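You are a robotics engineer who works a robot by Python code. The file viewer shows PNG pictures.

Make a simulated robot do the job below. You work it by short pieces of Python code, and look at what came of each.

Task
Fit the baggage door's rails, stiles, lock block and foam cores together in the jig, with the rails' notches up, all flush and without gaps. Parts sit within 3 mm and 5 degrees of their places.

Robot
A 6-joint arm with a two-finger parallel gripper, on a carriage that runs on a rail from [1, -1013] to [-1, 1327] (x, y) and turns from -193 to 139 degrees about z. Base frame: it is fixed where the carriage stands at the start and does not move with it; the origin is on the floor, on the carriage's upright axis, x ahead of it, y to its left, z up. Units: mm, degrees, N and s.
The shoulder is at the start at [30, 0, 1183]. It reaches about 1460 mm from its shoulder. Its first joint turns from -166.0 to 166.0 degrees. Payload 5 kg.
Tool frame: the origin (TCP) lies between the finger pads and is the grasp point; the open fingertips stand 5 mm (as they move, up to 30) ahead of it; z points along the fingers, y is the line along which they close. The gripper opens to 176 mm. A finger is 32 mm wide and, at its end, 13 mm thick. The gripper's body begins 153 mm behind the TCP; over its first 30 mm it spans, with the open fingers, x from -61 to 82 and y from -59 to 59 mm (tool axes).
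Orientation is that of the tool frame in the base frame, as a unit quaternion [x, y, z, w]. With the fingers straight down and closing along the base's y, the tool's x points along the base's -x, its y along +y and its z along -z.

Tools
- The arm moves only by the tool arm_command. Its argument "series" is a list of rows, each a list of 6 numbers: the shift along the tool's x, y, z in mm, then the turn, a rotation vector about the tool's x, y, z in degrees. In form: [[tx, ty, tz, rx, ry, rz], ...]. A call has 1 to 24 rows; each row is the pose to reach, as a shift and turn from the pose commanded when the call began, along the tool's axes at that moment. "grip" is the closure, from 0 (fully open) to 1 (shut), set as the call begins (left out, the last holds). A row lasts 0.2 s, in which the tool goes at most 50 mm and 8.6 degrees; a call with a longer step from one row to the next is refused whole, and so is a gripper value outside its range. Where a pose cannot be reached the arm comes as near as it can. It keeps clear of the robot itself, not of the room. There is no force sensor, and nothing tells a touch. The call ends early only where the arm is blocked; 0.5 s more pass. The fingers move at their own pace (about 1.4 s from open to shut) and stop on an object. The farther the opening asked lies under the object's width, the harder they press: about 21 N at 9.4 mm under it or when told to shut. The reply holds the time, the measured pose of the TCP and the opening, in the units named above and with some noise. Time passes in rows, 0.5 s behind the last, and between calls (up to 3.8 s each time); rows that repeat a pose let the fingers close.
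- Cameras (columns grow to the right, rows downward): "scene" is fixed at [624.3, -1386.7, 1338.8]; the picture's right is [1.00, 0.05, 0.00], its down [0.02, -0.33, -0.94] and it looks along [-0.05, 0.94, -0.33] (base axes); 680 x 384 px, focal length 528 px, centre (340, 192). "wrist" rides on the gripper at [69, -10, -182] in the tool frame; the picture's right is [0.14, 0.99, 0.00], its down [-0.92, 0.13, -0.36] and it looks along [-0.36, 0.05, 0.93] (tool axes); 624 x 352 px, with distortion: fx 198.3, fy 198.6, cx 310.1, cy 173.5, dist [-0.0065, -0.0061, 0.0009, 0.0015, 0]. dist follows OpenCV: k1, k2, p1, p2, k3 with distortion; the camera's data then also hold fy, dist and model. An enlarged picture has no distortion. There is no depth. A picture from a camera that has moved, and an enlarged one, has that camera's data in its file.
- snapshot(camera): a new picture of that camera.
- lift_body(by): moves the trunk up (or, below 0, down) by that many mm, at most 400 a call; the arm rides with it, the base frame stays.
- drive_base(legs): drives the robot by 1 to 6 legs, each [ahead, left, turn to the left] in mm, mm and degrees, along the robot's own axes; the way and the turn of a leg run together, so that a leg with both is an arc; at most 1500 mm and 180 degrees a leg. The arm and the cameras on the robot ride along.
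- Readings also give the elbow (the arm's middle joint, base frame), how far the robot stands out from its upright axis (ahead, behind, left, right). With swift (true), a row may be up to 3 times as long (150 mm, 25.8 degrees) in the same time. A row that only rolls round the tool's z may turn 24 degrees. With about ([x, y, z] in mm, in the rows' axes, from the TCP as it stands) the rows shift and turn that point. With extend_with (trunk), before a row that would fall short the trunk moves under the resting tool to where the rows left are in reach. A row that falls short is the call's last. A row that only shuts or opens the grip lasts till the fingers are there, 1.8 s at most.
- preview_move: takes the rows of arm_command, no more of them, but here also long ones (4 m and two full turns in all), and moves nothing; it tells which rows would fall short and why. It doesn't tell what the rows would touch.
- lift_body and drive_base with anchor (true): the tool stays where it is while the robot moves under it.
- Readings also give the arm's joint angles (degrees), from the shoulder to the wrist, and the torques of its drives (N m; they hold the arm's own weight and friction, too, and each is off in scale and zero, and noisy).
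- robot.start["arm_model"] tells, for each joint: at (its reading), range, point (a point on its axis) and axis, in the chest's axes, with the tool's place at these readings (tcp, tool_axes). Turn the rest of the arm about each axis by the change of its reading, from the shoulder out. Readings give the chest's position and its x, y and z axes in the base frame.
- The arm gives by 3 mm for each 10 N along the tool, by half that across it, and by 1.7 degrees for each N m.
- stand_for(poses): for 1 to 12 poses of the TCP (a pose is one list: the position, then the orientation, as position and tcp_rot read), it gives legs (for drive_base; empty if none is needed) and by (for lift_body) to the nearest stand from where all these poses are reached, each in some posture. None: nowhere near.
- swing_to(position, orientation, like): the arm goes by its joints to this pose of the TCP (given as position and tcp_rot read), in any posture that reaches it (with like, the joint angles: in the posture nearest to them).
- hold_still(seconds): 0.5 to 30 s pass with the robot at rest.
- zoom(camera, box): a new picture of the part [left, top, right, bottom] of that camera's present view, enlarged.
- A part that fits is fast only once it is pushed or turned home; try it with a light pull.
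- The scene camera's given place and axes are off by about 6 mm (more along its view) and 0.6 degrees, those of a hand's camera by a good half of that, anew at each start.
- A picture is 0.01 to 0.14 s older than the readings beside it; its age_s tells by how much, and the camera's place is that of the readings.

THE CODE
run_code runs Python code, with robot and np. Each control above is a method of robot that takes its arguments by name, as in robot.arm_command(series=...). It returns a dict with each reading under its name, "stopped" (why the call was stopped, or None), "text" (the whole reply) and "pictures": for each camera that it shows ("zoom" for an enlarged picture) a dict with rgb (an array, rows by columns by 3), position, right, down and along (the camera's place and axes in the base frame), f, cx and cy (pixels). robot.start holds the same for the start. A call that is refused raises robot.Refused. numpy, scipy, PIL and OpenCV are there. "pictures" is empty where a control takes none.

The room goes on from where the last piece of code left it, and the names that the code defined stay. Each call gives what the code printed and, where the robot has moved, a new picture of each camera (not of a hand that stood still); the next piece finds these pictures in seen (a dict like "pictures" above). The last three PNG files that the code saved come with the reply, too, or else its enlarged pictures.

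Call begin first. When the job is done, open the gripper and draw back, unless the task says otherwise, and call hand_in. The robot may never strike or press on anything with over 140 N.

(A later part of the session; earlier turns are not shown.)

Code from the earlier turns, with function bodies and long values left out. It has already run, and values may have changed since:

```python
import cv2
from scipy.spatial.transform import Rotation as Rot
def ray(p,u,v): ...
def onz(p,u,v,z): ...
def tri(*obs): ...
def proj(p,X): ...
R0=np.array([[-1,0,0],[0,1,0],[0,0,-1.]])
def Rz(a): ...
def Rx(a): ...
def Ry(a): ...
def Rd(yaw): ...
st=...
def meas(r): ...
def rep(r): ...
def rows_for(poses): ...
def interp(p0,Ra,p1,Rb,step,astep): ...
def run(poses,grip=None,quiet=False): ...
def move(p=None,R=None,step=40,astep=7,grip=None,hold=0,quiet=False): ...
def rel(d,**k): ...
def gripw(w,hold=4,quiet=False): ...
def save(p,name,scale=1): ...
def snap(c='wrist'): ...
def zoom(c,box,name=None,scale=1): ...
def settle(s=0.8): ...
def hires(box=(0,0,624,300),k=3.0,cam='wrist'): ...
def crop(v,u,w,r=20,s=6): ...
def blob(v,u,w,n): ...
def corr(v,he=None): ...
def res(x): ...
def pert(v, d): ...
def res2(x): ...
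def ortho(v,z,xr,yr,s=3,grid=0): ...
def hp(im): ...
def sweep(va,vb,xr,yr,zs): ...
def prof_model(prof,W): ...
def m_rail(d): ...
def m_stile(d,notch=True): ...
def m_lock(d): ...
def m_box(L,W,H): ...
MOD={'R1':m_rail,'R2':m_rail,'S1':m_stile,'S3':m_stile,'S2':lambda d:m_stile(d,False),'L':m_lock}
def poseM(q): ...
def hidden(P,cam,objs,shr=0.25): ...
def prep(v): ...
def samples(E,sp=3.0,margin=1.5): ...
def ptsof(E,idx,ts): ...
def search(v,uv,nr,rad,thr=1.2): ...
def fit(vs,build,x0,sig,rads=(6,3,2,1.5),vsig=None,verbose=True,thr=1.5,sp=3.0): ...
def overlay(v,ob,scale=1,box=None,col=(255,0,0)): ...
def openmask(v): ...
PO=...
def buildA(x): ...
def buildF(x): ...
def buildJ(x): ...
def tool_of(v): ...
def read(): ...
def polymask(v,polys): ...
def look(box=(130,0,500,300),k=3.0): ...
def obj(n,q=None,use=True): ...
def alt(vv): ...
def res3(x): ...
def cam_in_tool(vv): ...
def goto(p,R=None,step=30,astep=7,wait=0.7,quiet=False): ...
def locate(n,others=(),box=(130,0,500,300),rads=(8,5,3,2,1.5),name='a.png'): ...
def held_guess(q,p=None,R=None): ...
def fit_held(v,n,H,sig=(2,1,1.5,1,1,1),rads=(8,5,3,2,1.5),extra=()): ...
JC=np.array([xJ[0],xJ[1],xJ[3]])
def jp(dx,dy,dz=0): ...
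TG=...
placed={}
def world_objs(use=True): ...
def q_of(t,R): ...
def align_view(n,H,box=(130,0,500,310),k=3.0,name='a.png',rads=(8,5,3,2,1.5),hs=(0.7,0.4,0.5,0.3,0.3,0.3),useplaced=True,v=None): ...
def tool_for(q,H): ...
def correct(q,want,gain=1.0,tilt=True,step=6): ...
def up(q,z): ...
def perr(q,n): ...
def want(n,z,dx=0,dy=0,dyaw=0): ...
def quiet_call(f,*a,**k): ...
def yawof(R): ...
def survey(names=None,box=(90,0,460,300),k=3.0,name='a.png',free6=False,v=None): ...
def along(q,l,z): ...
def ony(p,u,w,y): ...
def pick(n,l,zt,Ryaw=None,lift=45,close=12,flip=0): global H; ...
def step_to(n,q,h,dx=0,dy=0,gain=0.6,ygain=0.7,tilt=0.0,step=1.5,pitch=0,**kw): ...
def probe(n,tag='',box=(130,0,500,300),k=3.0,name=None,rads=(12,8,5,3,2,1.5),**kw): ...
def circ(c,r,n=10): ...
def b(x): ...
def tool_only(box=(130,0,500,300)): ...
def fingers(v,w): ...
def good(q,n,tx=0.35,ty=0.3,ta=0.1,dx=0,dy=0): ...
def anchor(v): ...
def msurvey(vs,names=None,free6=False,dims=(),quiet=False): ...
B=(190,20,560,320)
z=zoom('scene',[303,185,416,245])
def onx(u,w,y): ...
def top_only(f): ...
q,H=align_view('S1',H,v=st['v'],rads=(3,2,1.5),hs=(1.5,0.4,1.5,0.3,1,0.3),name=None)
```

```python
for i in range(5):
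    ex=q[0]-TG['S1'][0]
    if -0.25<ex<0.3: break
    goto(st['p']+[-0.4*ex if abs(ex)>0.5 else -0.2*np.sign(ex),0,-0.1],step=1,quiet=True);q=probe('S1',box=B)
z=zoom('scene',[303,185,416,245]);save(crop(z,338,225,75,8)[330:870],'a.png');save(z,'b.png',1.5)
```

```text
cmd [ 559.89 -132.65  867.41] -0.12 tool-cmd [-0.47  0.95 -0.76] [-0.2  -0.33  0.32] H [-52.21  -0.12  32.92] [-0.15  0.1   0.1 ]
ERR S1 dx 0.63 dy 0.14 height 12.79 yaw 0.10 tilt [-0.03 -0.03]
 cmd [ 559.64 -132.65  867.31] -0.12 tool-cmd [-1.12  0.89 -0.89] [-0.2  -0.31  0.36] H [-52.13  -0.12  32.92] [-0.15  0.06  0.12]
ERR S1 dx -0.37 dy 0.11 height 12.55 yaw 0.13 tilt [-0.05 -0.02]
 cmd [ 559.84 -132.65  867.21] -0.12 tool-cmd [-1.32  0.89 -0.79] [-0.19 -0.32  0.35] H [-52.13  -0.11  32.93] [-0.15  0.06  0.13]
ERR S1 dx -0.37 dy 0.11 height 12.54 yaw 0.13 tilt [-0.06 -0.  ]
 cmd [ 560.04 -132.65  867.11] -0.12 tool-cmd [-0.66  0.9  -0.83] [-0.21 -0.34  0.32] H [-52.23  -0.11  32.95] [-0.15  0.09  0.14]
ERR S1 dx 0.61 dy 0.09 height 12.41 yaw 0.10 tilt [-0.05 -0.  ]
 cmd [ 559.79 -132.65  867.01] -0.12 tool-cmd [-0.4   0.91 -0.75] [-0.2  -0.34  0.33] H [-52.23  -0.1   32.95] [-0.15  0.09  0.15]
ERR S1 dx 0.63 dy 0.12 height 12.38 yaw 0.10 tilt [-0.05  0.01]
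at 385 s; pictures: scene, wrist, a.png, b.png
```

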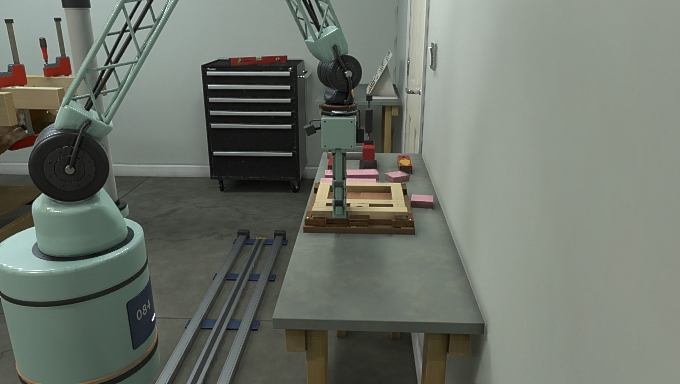

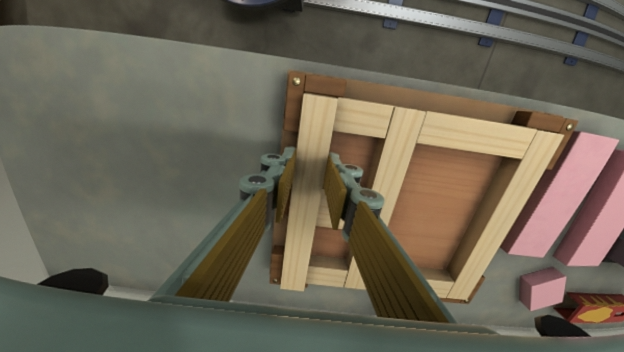

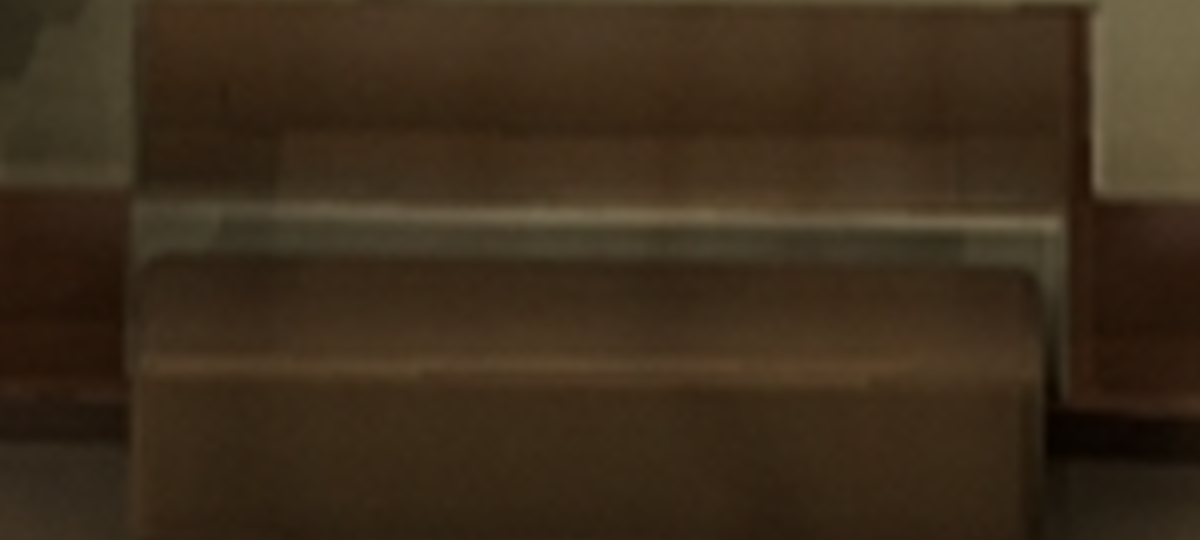

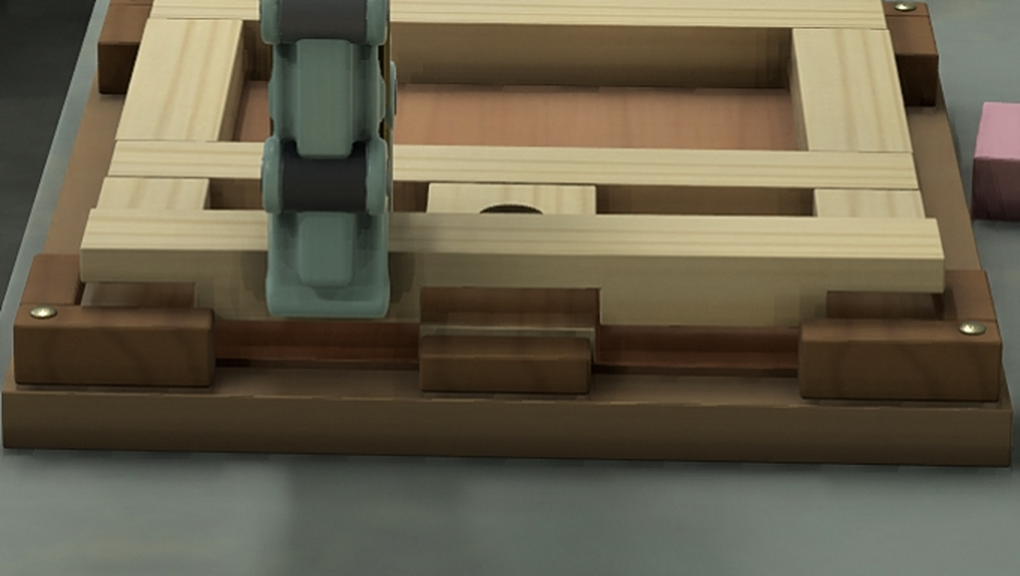

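```python
goto(st['p']+[-0.15,0,-0.7],step=1,quiet=True);q=probe('S1',box=B)
if -0.5<q[0]-TG['S1'][0]<0.4:
    goto(st['p']+[0.05,0,-3.2],step=1,quiet=True);q=probe('S1',box=B);print(st['last']['joint torques'])
z=zoom('scene',[303,185,416,245]);save(crop(z,338,225,75,8)[330:870],'a.png');save(z,'b.png',1.5)
```

```text
cmd [ 559.64 -132.65  866.31] -0.12 tool-cmd [-0.25  0.92 -0.06] [-0.2  -0.35  0.33] H [-52.23  -0.1   32.96] [-0.14  0.09  0.16]
ERR S1 dx 0.63 dy 0.13 height 12.37 yaw 0.10 tilt [-0.05  0.02]
at 386 s; pictures: scene, wrist, a.png, b.png
```

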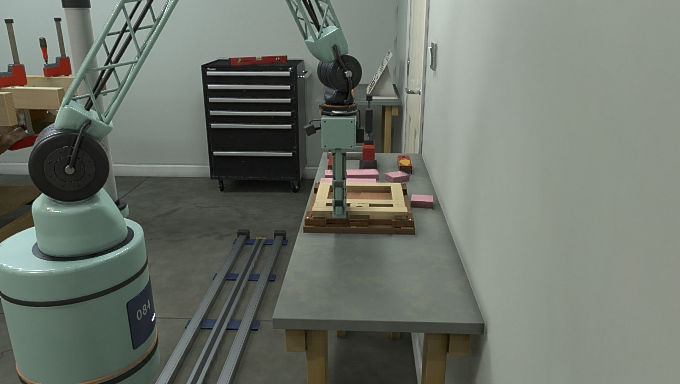

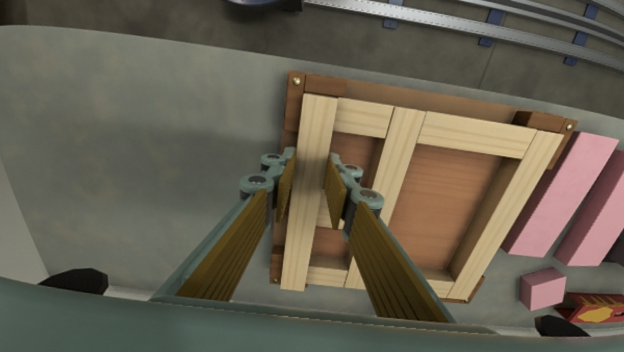

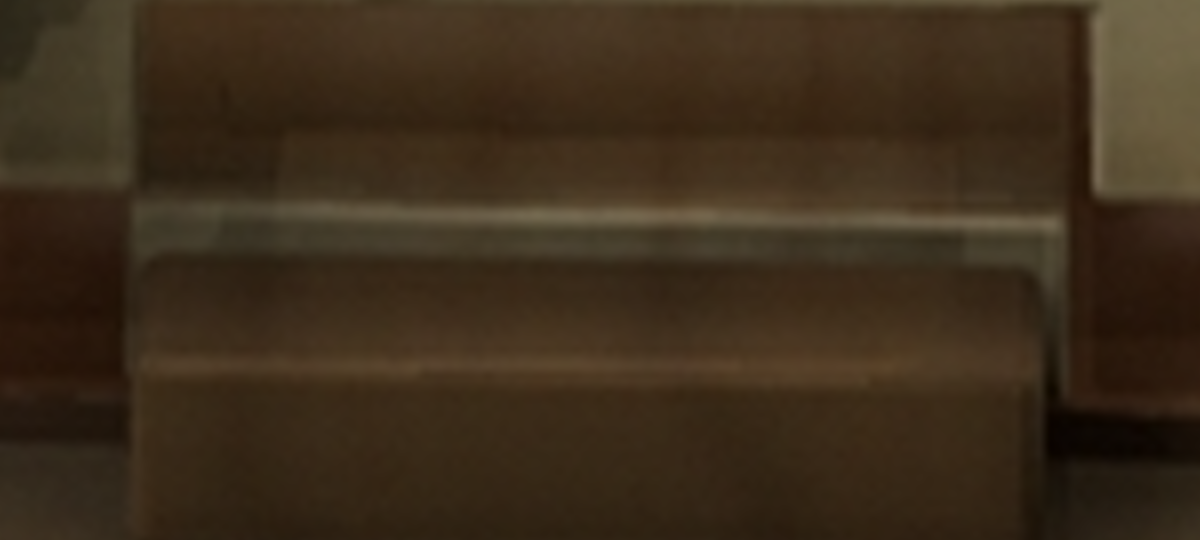

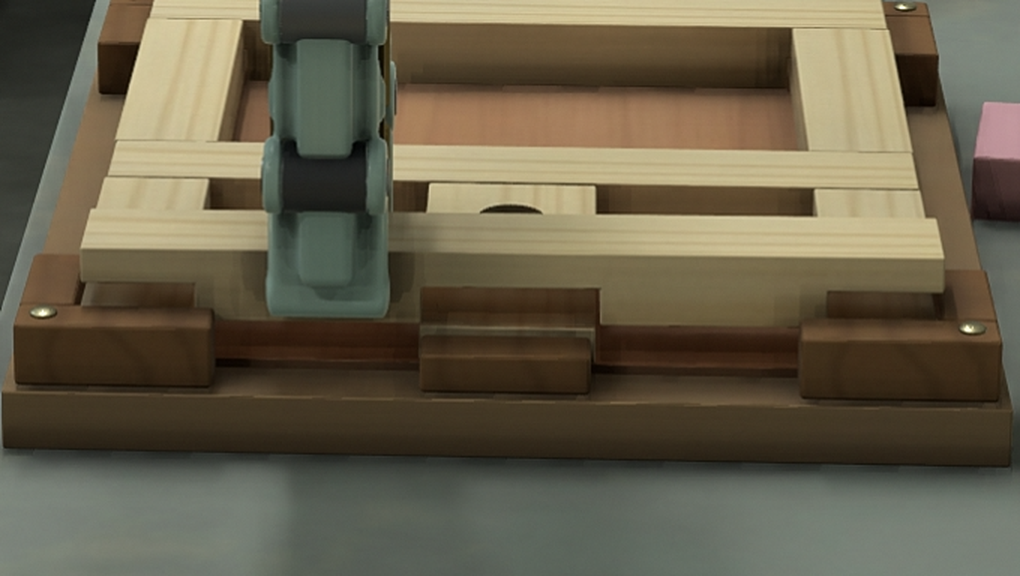

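```python
for i in range(4):
    goto(st['p']+[-0.22,0,0],step=1,quiet=True);q=probe('S1',box=B)
    if q[0]-TG['S1'][0]<0.3: break
if -0.6<q[0]-TG['S1'][0]<0.4:
    goto(st['p']+[0.15,0,-3.0],step=1,quiet=True);q=probe('S1',box=B);print(st['last']['joint torques'])
z=zoom('scene',[303,185,416,245]);save(crop(z,338,225,75,8)[330:870],'a.png');save(z,'b.png',1.5)
```

```text
cmd [ 559.42 -132.65  866.31] -0.12 tool-cmd [-0.95  0.85 -0.31] [-0.19 -0.33  0.35] H [-52.15  -0.09  32.95] [-0.14  0.06  0.17]
ERR S1 dx -0.38 dy 0.10 height 12.12 yaw 0.13 tilt [-0.07  0.04]
 cmd [ 559.57 -132.65  863.31] -0.12 tool-cmd [-1.    0.85 -1.58] [-0.2  -0.34  0.33] H [-52.12  -0.1   32.9 ] [-0.15  0.08  0.18]
ERR S1 dx -0.31 dy 0.06 height 7.91 yaw 0.10 tilt [-0.06  0.03]
[-0.28, -49.04, 0.49, -10.06, 0.04, 0.29, 0.32]
at 389 s; pictures: scene, wrist, a.png, b.png
```

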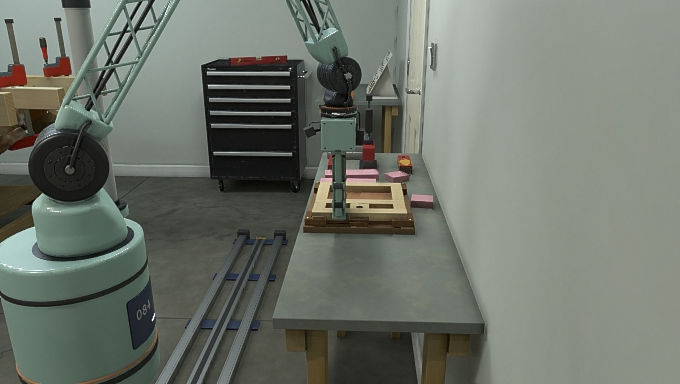

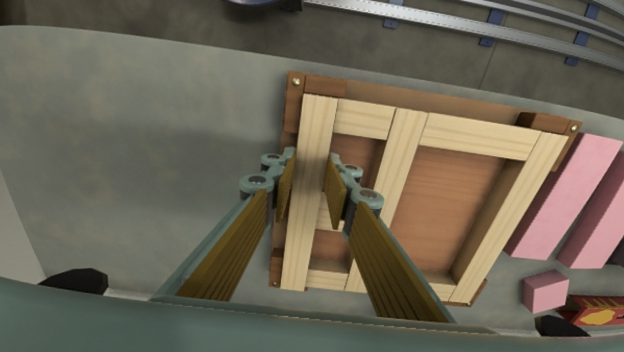

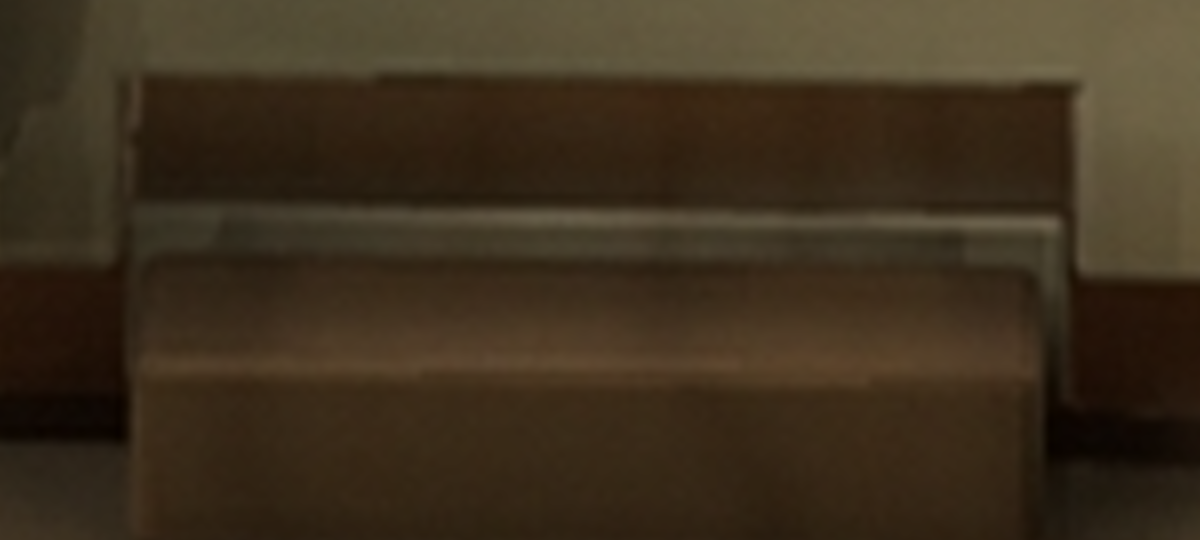

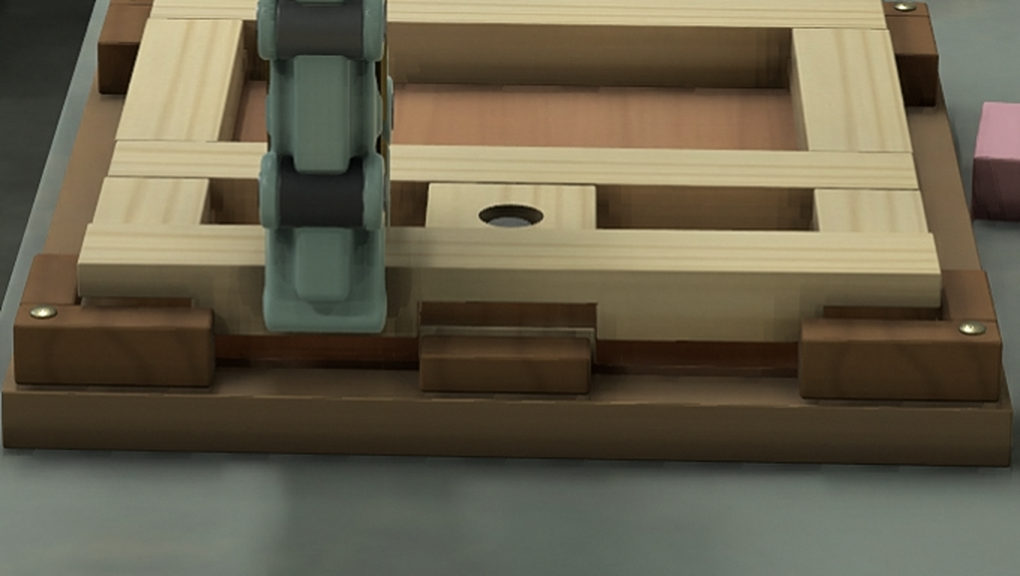

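```python
goto(st['p']+[0,0,-4.5],step=1,quiet=True);q=probe('S1',box=B)
if q[2]-JC[2]<4.8 and abs(q[4])<0.5:
    goto(st['p']+[0,0,-(q[2]-JC[2])-0.6],step=1,quiet=True);q=probe('S1',box=B);print(st['last']['joint torques'])
if q[2]-JC[2]<1.4:
    gripw(44,hold=4,quiet=True);goto(st['p']+[0,0,70],step=10,quiet=True)
    placed['S1']=[q[0],q[1],JC[2],q[3]];MOD['S1']=m_stile
zoom('scene',[300,175,420,242],'b.png',1.8)
```

```text
cmd [ 559.57 -132.65  858.81] -0.12 tool-cmd [-0.59  1.1  -0.34] [-0.2  -0.36  0.36] H [-52.23  -0.11  32.91] [-0.16  0.09  0.18]
ERR S1 dx 0.23 dy 0.32 height 4.66 yaw 0.11 tilt [-0.07  0.03]
 cmd [ 559.57 -132.65  853.55] -0.12 tool-cmd [-0.61  1.09  1.35] [-0.26  0.03  0.36] H [-52.21  -0.08  32.88] [-0.15 -0.09  0.15]
ERR S1 dx -0.03 dy 0.31 height 0.77 yaw 0.13 tilt [ 0.14 -0.05]
[0.32, -46.35, 0.77, -9.11, -0.07, 0.22, 0.44]
at 397 s; pictures: scene, wrist, b.png
```

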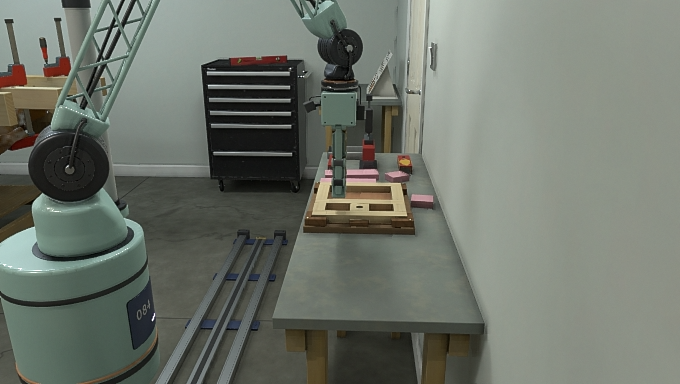

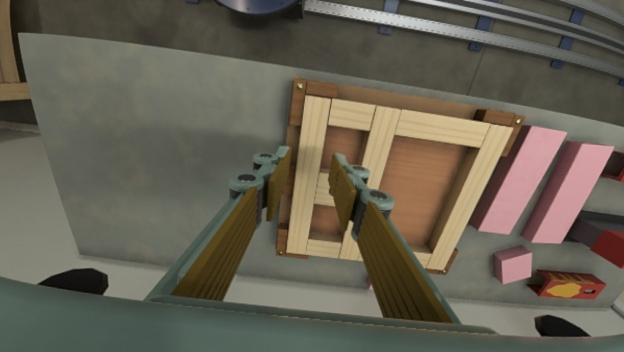

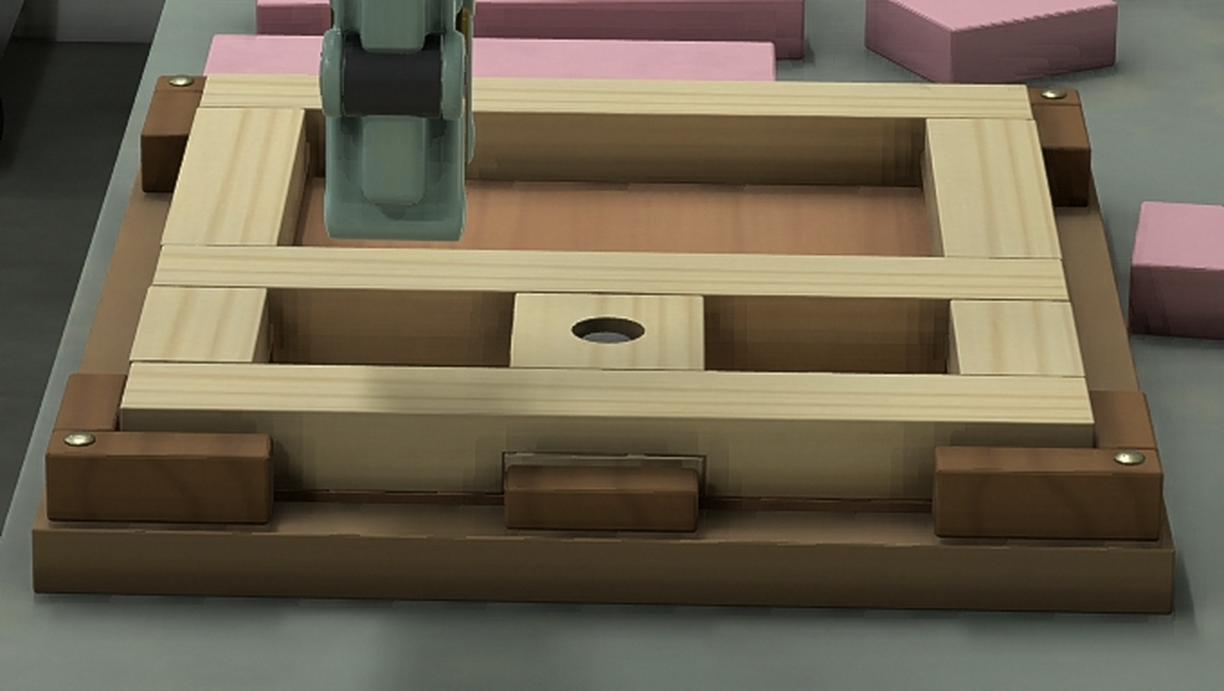

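```python
gripw(150,hold=4,quiet=True)
goto([611,-20,925],Rd(85),quiet=True);va=anchor(look((130,0,500,280)))
goto([630,-10,925],Rd(-5),quiet=True);vb=anchor(look((130,0,500,280)))
o,V,ob=msurvey([va,vb],free6=True)
print();o,V,ob=msurvey([va,vb])
for m in o: placed[m]=list(o[m][:4])
save(overlay(V[0],ob),'a.png');save(overlay(V[1],ob),'b.png')
xl,xr=placed['R1'][0]+16,placed['R2'][0]-16;y0,y1,y2,y3=placed['S1'][1]+16,placed['S3'][1]-16,placed['S3'][1]+16,placed['S2'][1]-16
print(xl,xr,y0,y1,y2,y3,placed['L'][0]-25,placed['L'][0]+25)
```

```text
n 2301 median|r| 0.15
ERR R1 dx -0.27 dy 0.53 height 0.25 yaw 0.02 tilt [-0.04 -0.35]
ERR R2 dx 0.66 dy 0.46 height 0.15 yaw -0.01 tilt [-0.07 -0.11]
ERR L dx 0.76 dy 0.21 height 0.48 yaw -0.03 tilt [ 0.27 -0.74]
ERR S3 dx 0.26 dy 0.55 height 0.35 yaw -0.02 tilt [-0.08  0.01]
ERR S2 dx -0.16 dy 0.50 height 0.05 yaw -0.12 tilt [-0.18  0.02]
ERR S1 dx 0.32 dy 0.35 height 0.35 yaw 0.19 tilt [-0.03  0.07]

n 2315 median|r| 0.16
ERR R1 dx -0.39 dy 0.45 height 0.00 yaw 0.02 tilt [0. 0.]
ERR R2 dx 0.58 dy 0.37 height 0.00 yaw -0.02 tilt [0. 0.]
ERR L dx 0.59 dy 0.21 height 0.00 yaw -0.05 tilt [0. 0.]
ERR S3 dx 0.24 dy 0.52 height 0.00 yaw -0.03 tilt [0. 0.]
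ERR S2 dx -0.09 dy 0.41 height 0.00 yaw -0.09 tilt [0. 0.]
ERR S1 dx 0.26 dy 0.23 height 0.00 yaw 0.19 tilt [0. 0.]
520.4294974691682 701.6008151679545 -115.62803329501708 -58.94186023767265 -26.94186023767265 92.81838785548808 586.4550704865584 636.4550704865584
at 407 s; pictures: scene, wrist, a.png, b.png
```

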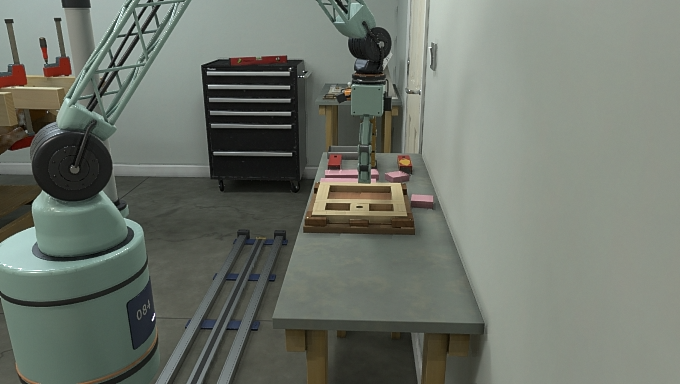

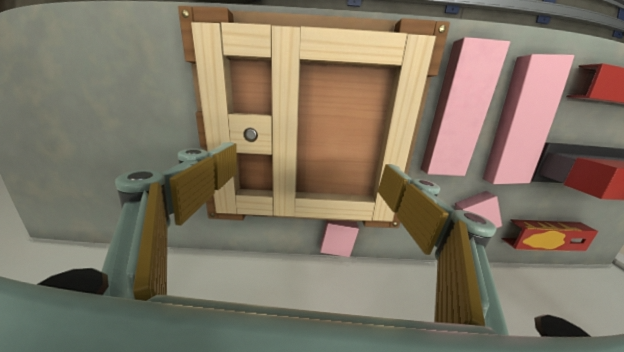

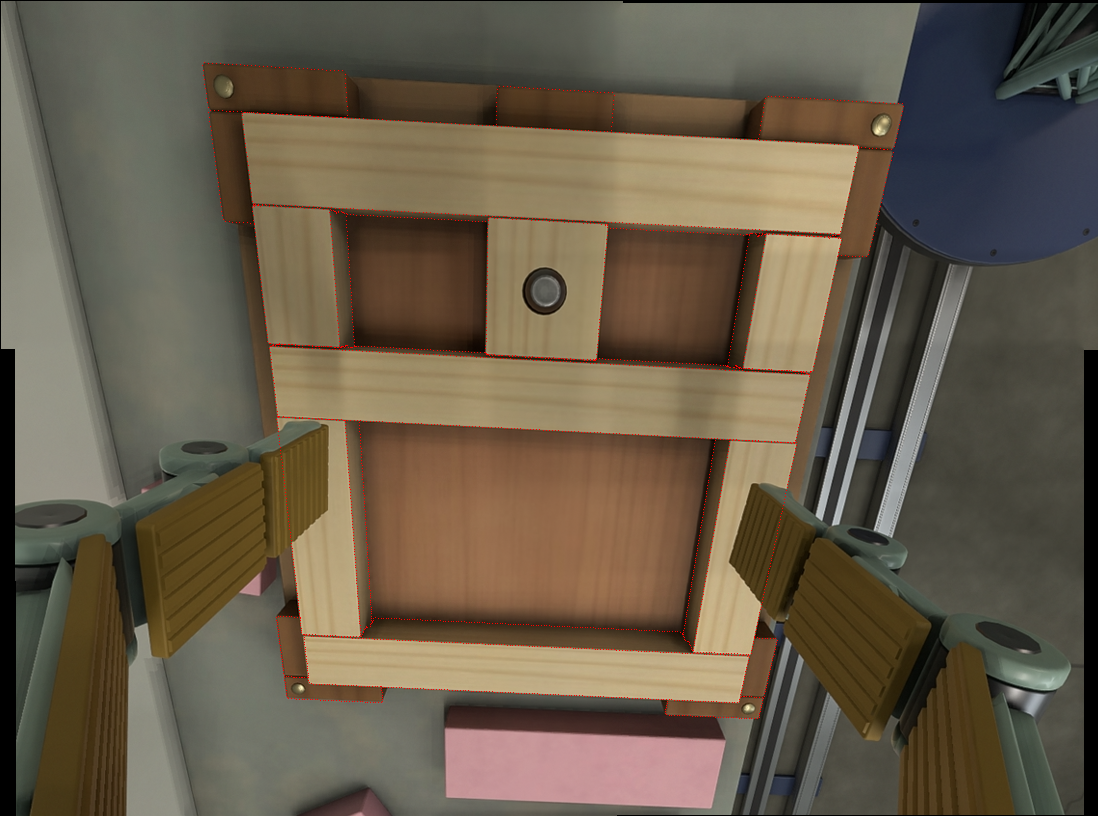

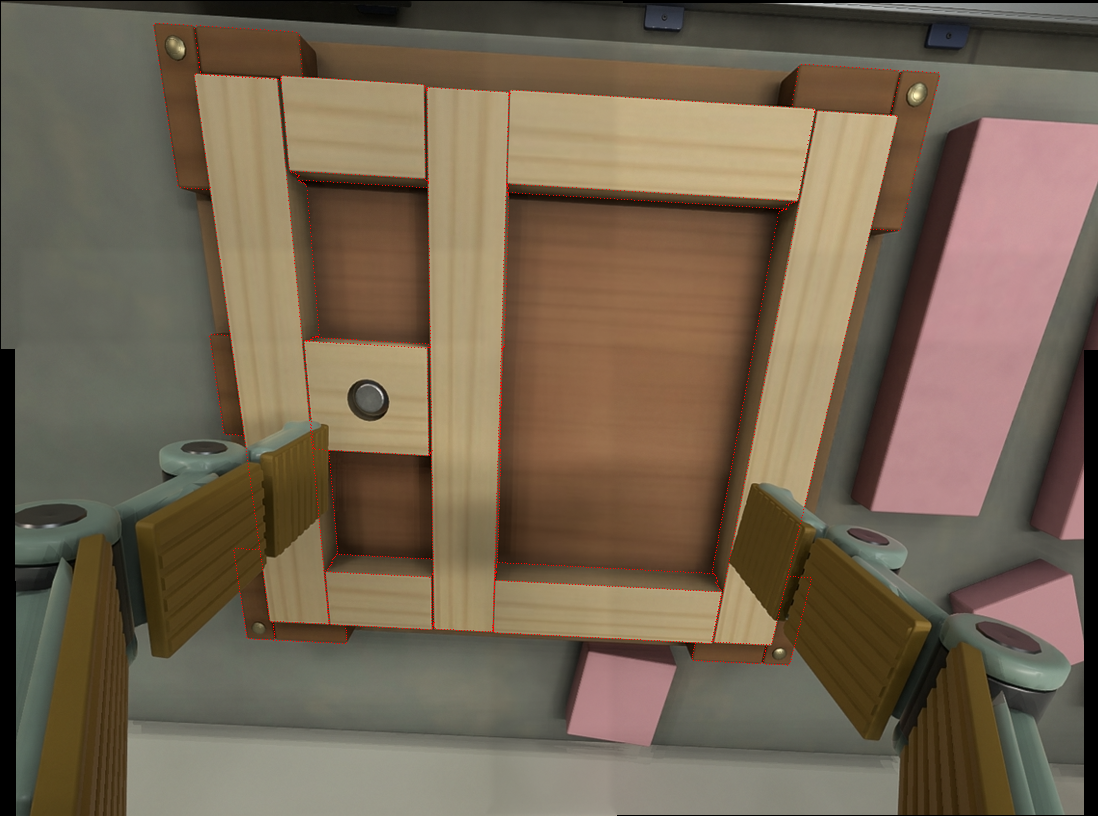

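```python
TG['FA']=[611.0,3.0,JC[2],-0.07];TG['FB']=[611.0,62.9,JC[2],-0.1];TG['FC']=[553.45,-87.35,JC[2],0];TG['FD']=[669.0,-87.15,JC[2],0]
gripw(70,hold=4,quiet=True)
move(along(PO['FA'],0,925),Rd(0),step=25,quiet=True)
goto(along(PO['FA'],0,866),step=12)
xx,v=locate('FA',['FB','FC']);PO['FA']=list(xx)
```

```text
t 412.6 pos [569.5 200.7 866.9] err [-1.42  0.61  0.9 ] rerr [0.0, -0.23, 0.0] w 70.3 stop None
n 152 median|r| 0.09
FA now [571.32 199.58 801.83  -0.09] was [570.92 200.09 800.8    0.  ] sd [0.06 0.03 0.14 0.04]
at 413 s; pictures: scene, wrist, a.png
```

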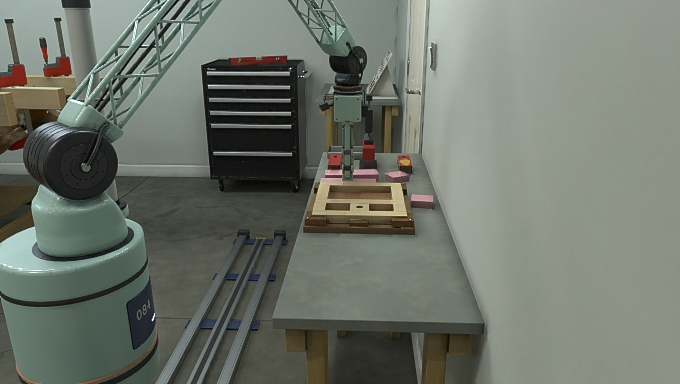

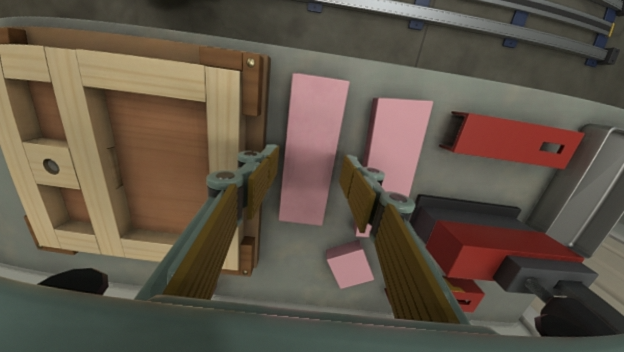

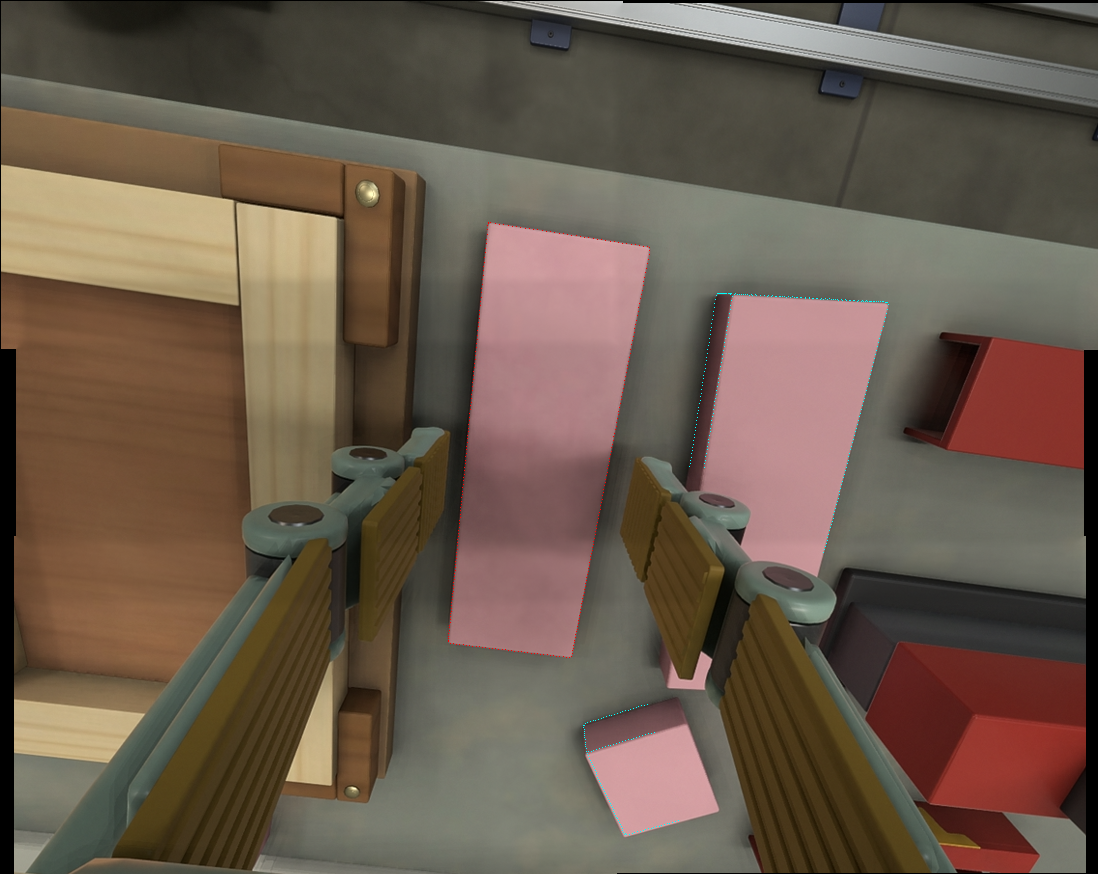

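```python
for n in 'ABCD': MOD['F'+n+'full']=MOD['F'+n]
pick('FA',0,842.8,lift=70,close=53)
zoom('scene',[300,135,420,202],'c.png',1.5)
```

```text
width 58.8
n 193 median|r| 0.09
held d [-0.61  0.07 -1.4   0.12  0.22 -0.04] sd [0.04 0.1  0.13 0.34 0.12 0.03]
H [-0.61  0.07 40.6 ] [-0.04  0.22  0.12] w 58.8
at 419 s; pictures: scene, wrist, b.png, c.png
```

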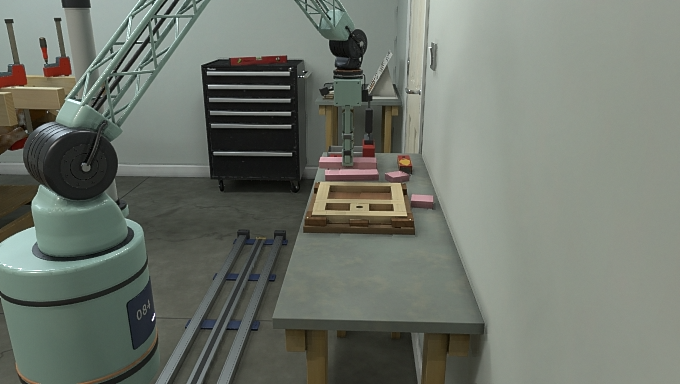

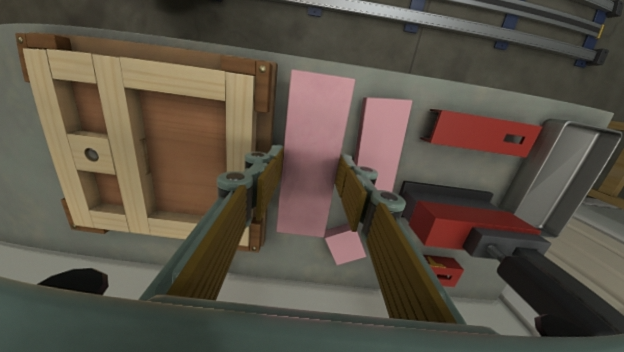

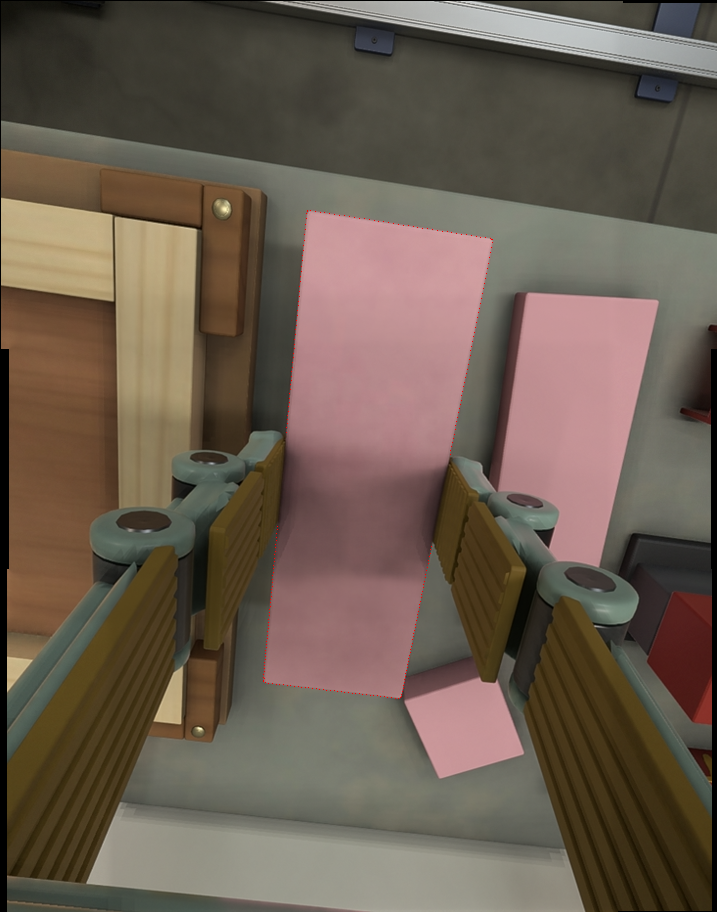

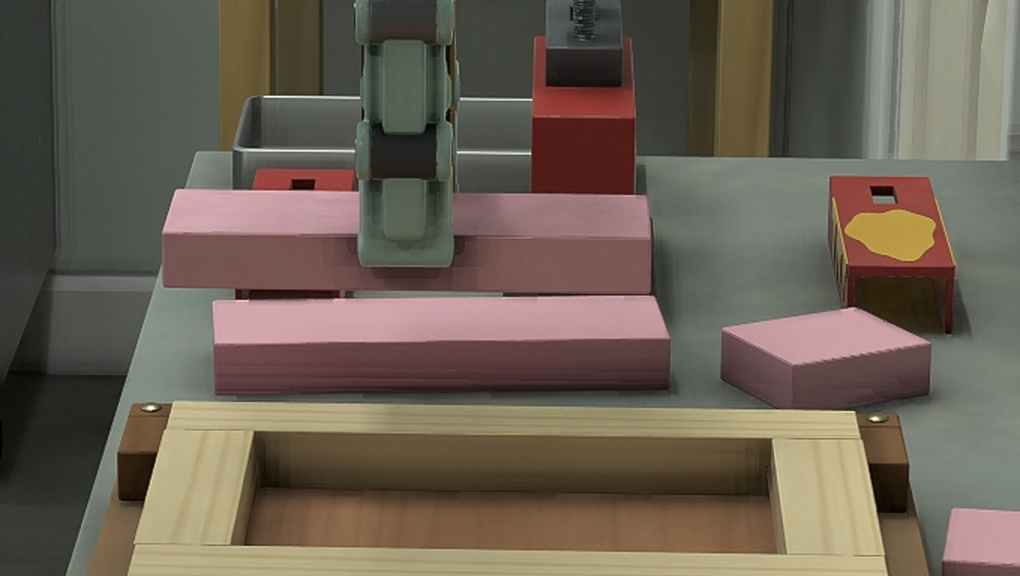

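```python
def bring(n,h=27,off=(0.7,-0.8),via=None,B_=(110,0,480,300),tilt=False):
    global H
    p,R=tool_for(up(TG[n],872),H);R_=R if tilt else Rd(yawof(R))
    move(p,R_,step=22,astep=5,quiet=True)
    p,R=tool_for(up(TG[n],JC[2]+h),H);goto(p+[off[0],off[1],0],R_,step=8,quiet=True)
    return probe(n,box=B_,name='a.png',hs=(1.5,0.4,1.5,0.5,1,0.3))
B=(130,0,500,300)
q=bring('FA',h=28,B_=B)
q=step_to('FA',q,24,dy=0.4,gain=0.6,ygain=0.8,tilt=0.6,box=B,name='a.png')
```

```text
cmd [610.94   2.21 889.65] -0.03 tool-cmd [-1.62  1.67 -1.63] [-0.1  -0.17  0.02] H [-0.58  0.13 40.47] [-0.05  0.23  0.16]
ERR FA dx -0.99 dy 0.94 height 26.50 yaw 0.00 tilt [0.06 0.06]
 cmd [611.5    1.91 887.15] -0.03 tool-cmd [-0.97  1.15 -1.34] [-0.06 -0.14  0.02] H [-0.57  0.14 40.46] [-0.04  0.23  0.17]
ERR FA dx 0.22 dy 0.14 height 24.30 yaw 0.01 tilt [0.06 0.08]
at 424 s; pictures: scene, wrist, a.png
```

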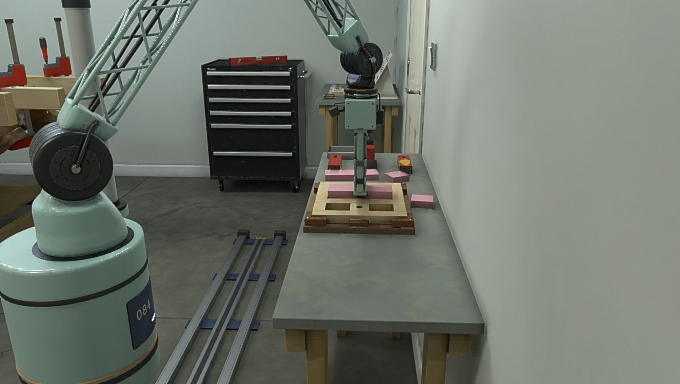

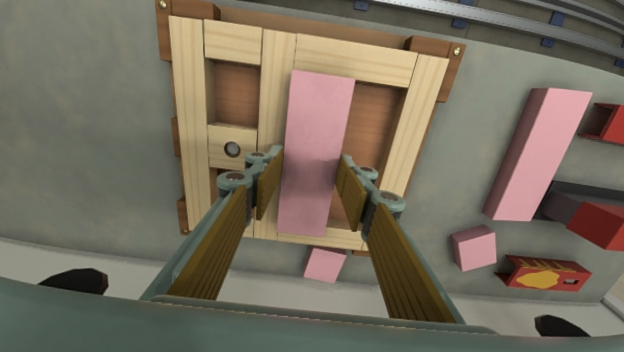

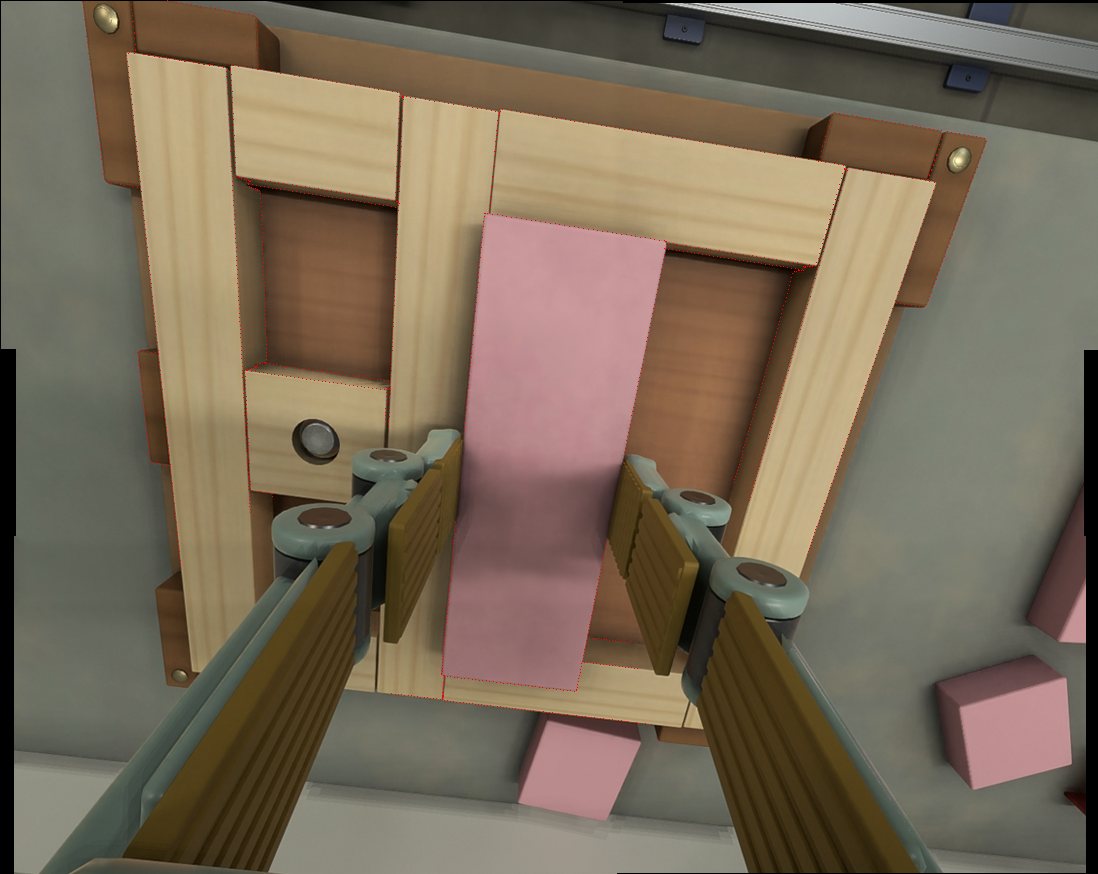

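```python
goto(st['p']+[0,0.3,-6],step=1.2,quiet=True);q=probe('FA',box=B)
if abs(q[4])<0.6 and abs(q[5])<0.8 and q[2]-JC[2]<19.6:
    q=step_to('FA',q,12.2,dy=-0.1,gain=0.4,ygain=0,box=B,step=1.2)
print(st['last']['joint torques']);zoom('scene',[300,165,420,232],'b.png',1.8)
```

```text
cmd [611.5    2.21 881.15] -0.03 tool-cmd [-0.92  0.96 -0.91] [-0.07 -0.15  0.02] H [-0.58  0.14 40.5 ] [-0.05  0.27  0.19]
ERR FA dx 0.29 dy 0.24 height 18.69 yaw 0.01 tilt [0.09 0.09]
 cmd [611.39   2.08 874.65] -0.03 tool-cmd [-0.64  1.13 -0.96] [-0.14 -0.13  0.04] H [-0.53  0.15 40.49] [-0.05  0.23  0.23]
ERR FA dx 0.40 dy 0.23 height 12.15 yaw 0.02 tilt [0.05 0.06]
[-0.58, -57.03, 0.73, -13.57, 0.13, 0.25, 0.43]
at 429 s; pictures: scene, wrist, b.png
```

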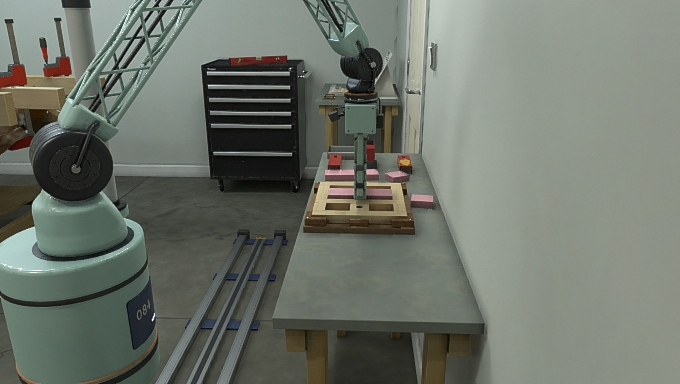

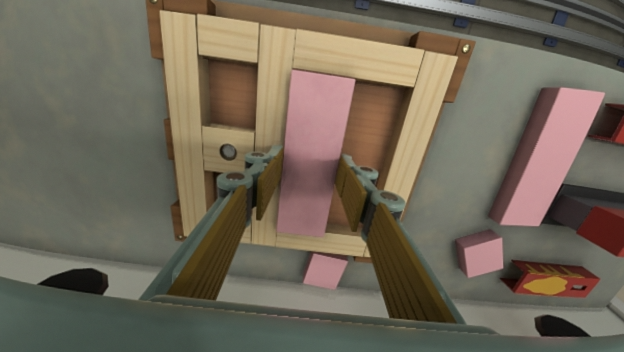

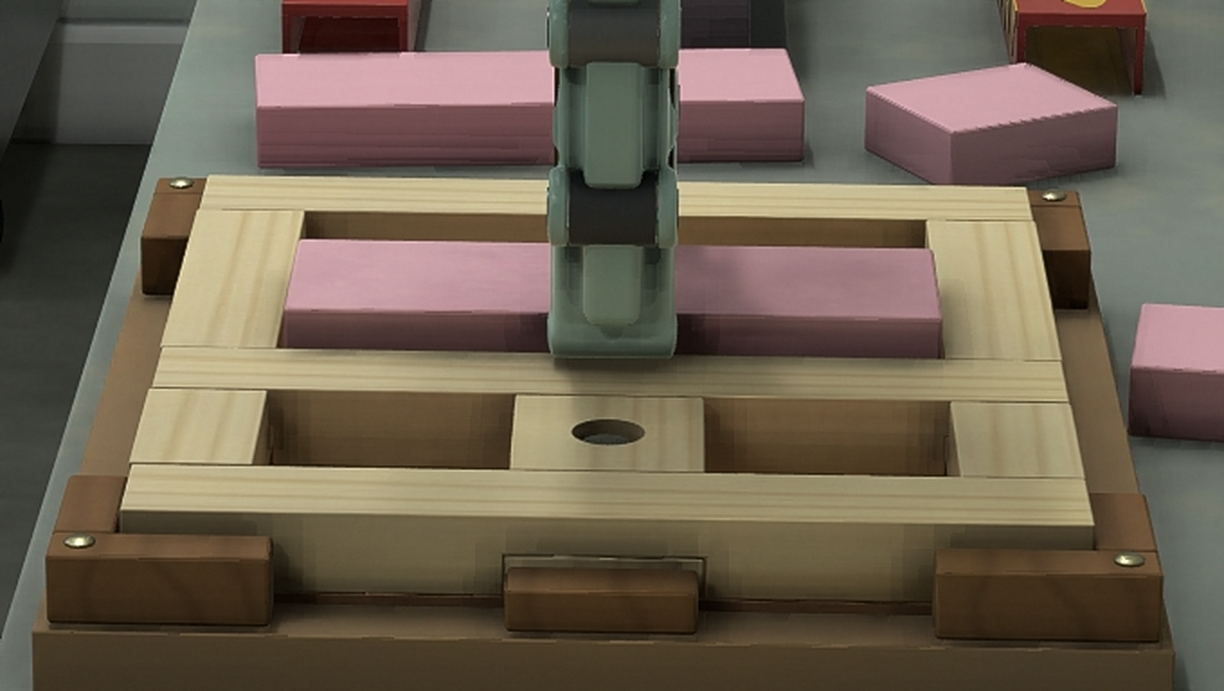

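```python
goto(st['p']+[-0.1,-0.1,-1],step=1,quiet=True)
gripw(66,hold=4,quiet=True);settle(0.5)
goto(st['p']+[0,0,50],step=10,quiet=True)
placed['FA']=list(TG['FA'])
gripw(120,hold=4,quiet=True)
o=survey(['FA'],box=(130,0,500,280),free6=True)
zoom('scene',[300,165,420,232],'b.png',1.8)
```

```text
n 1252 median|r| 0.13
ERR FA dx 0.63 dy 1.69 height 0.54 yaw 0.16 tilt [ 0.2  -0.11]
at 435 s; pictures: scene, wrist, a.png, b.png
```

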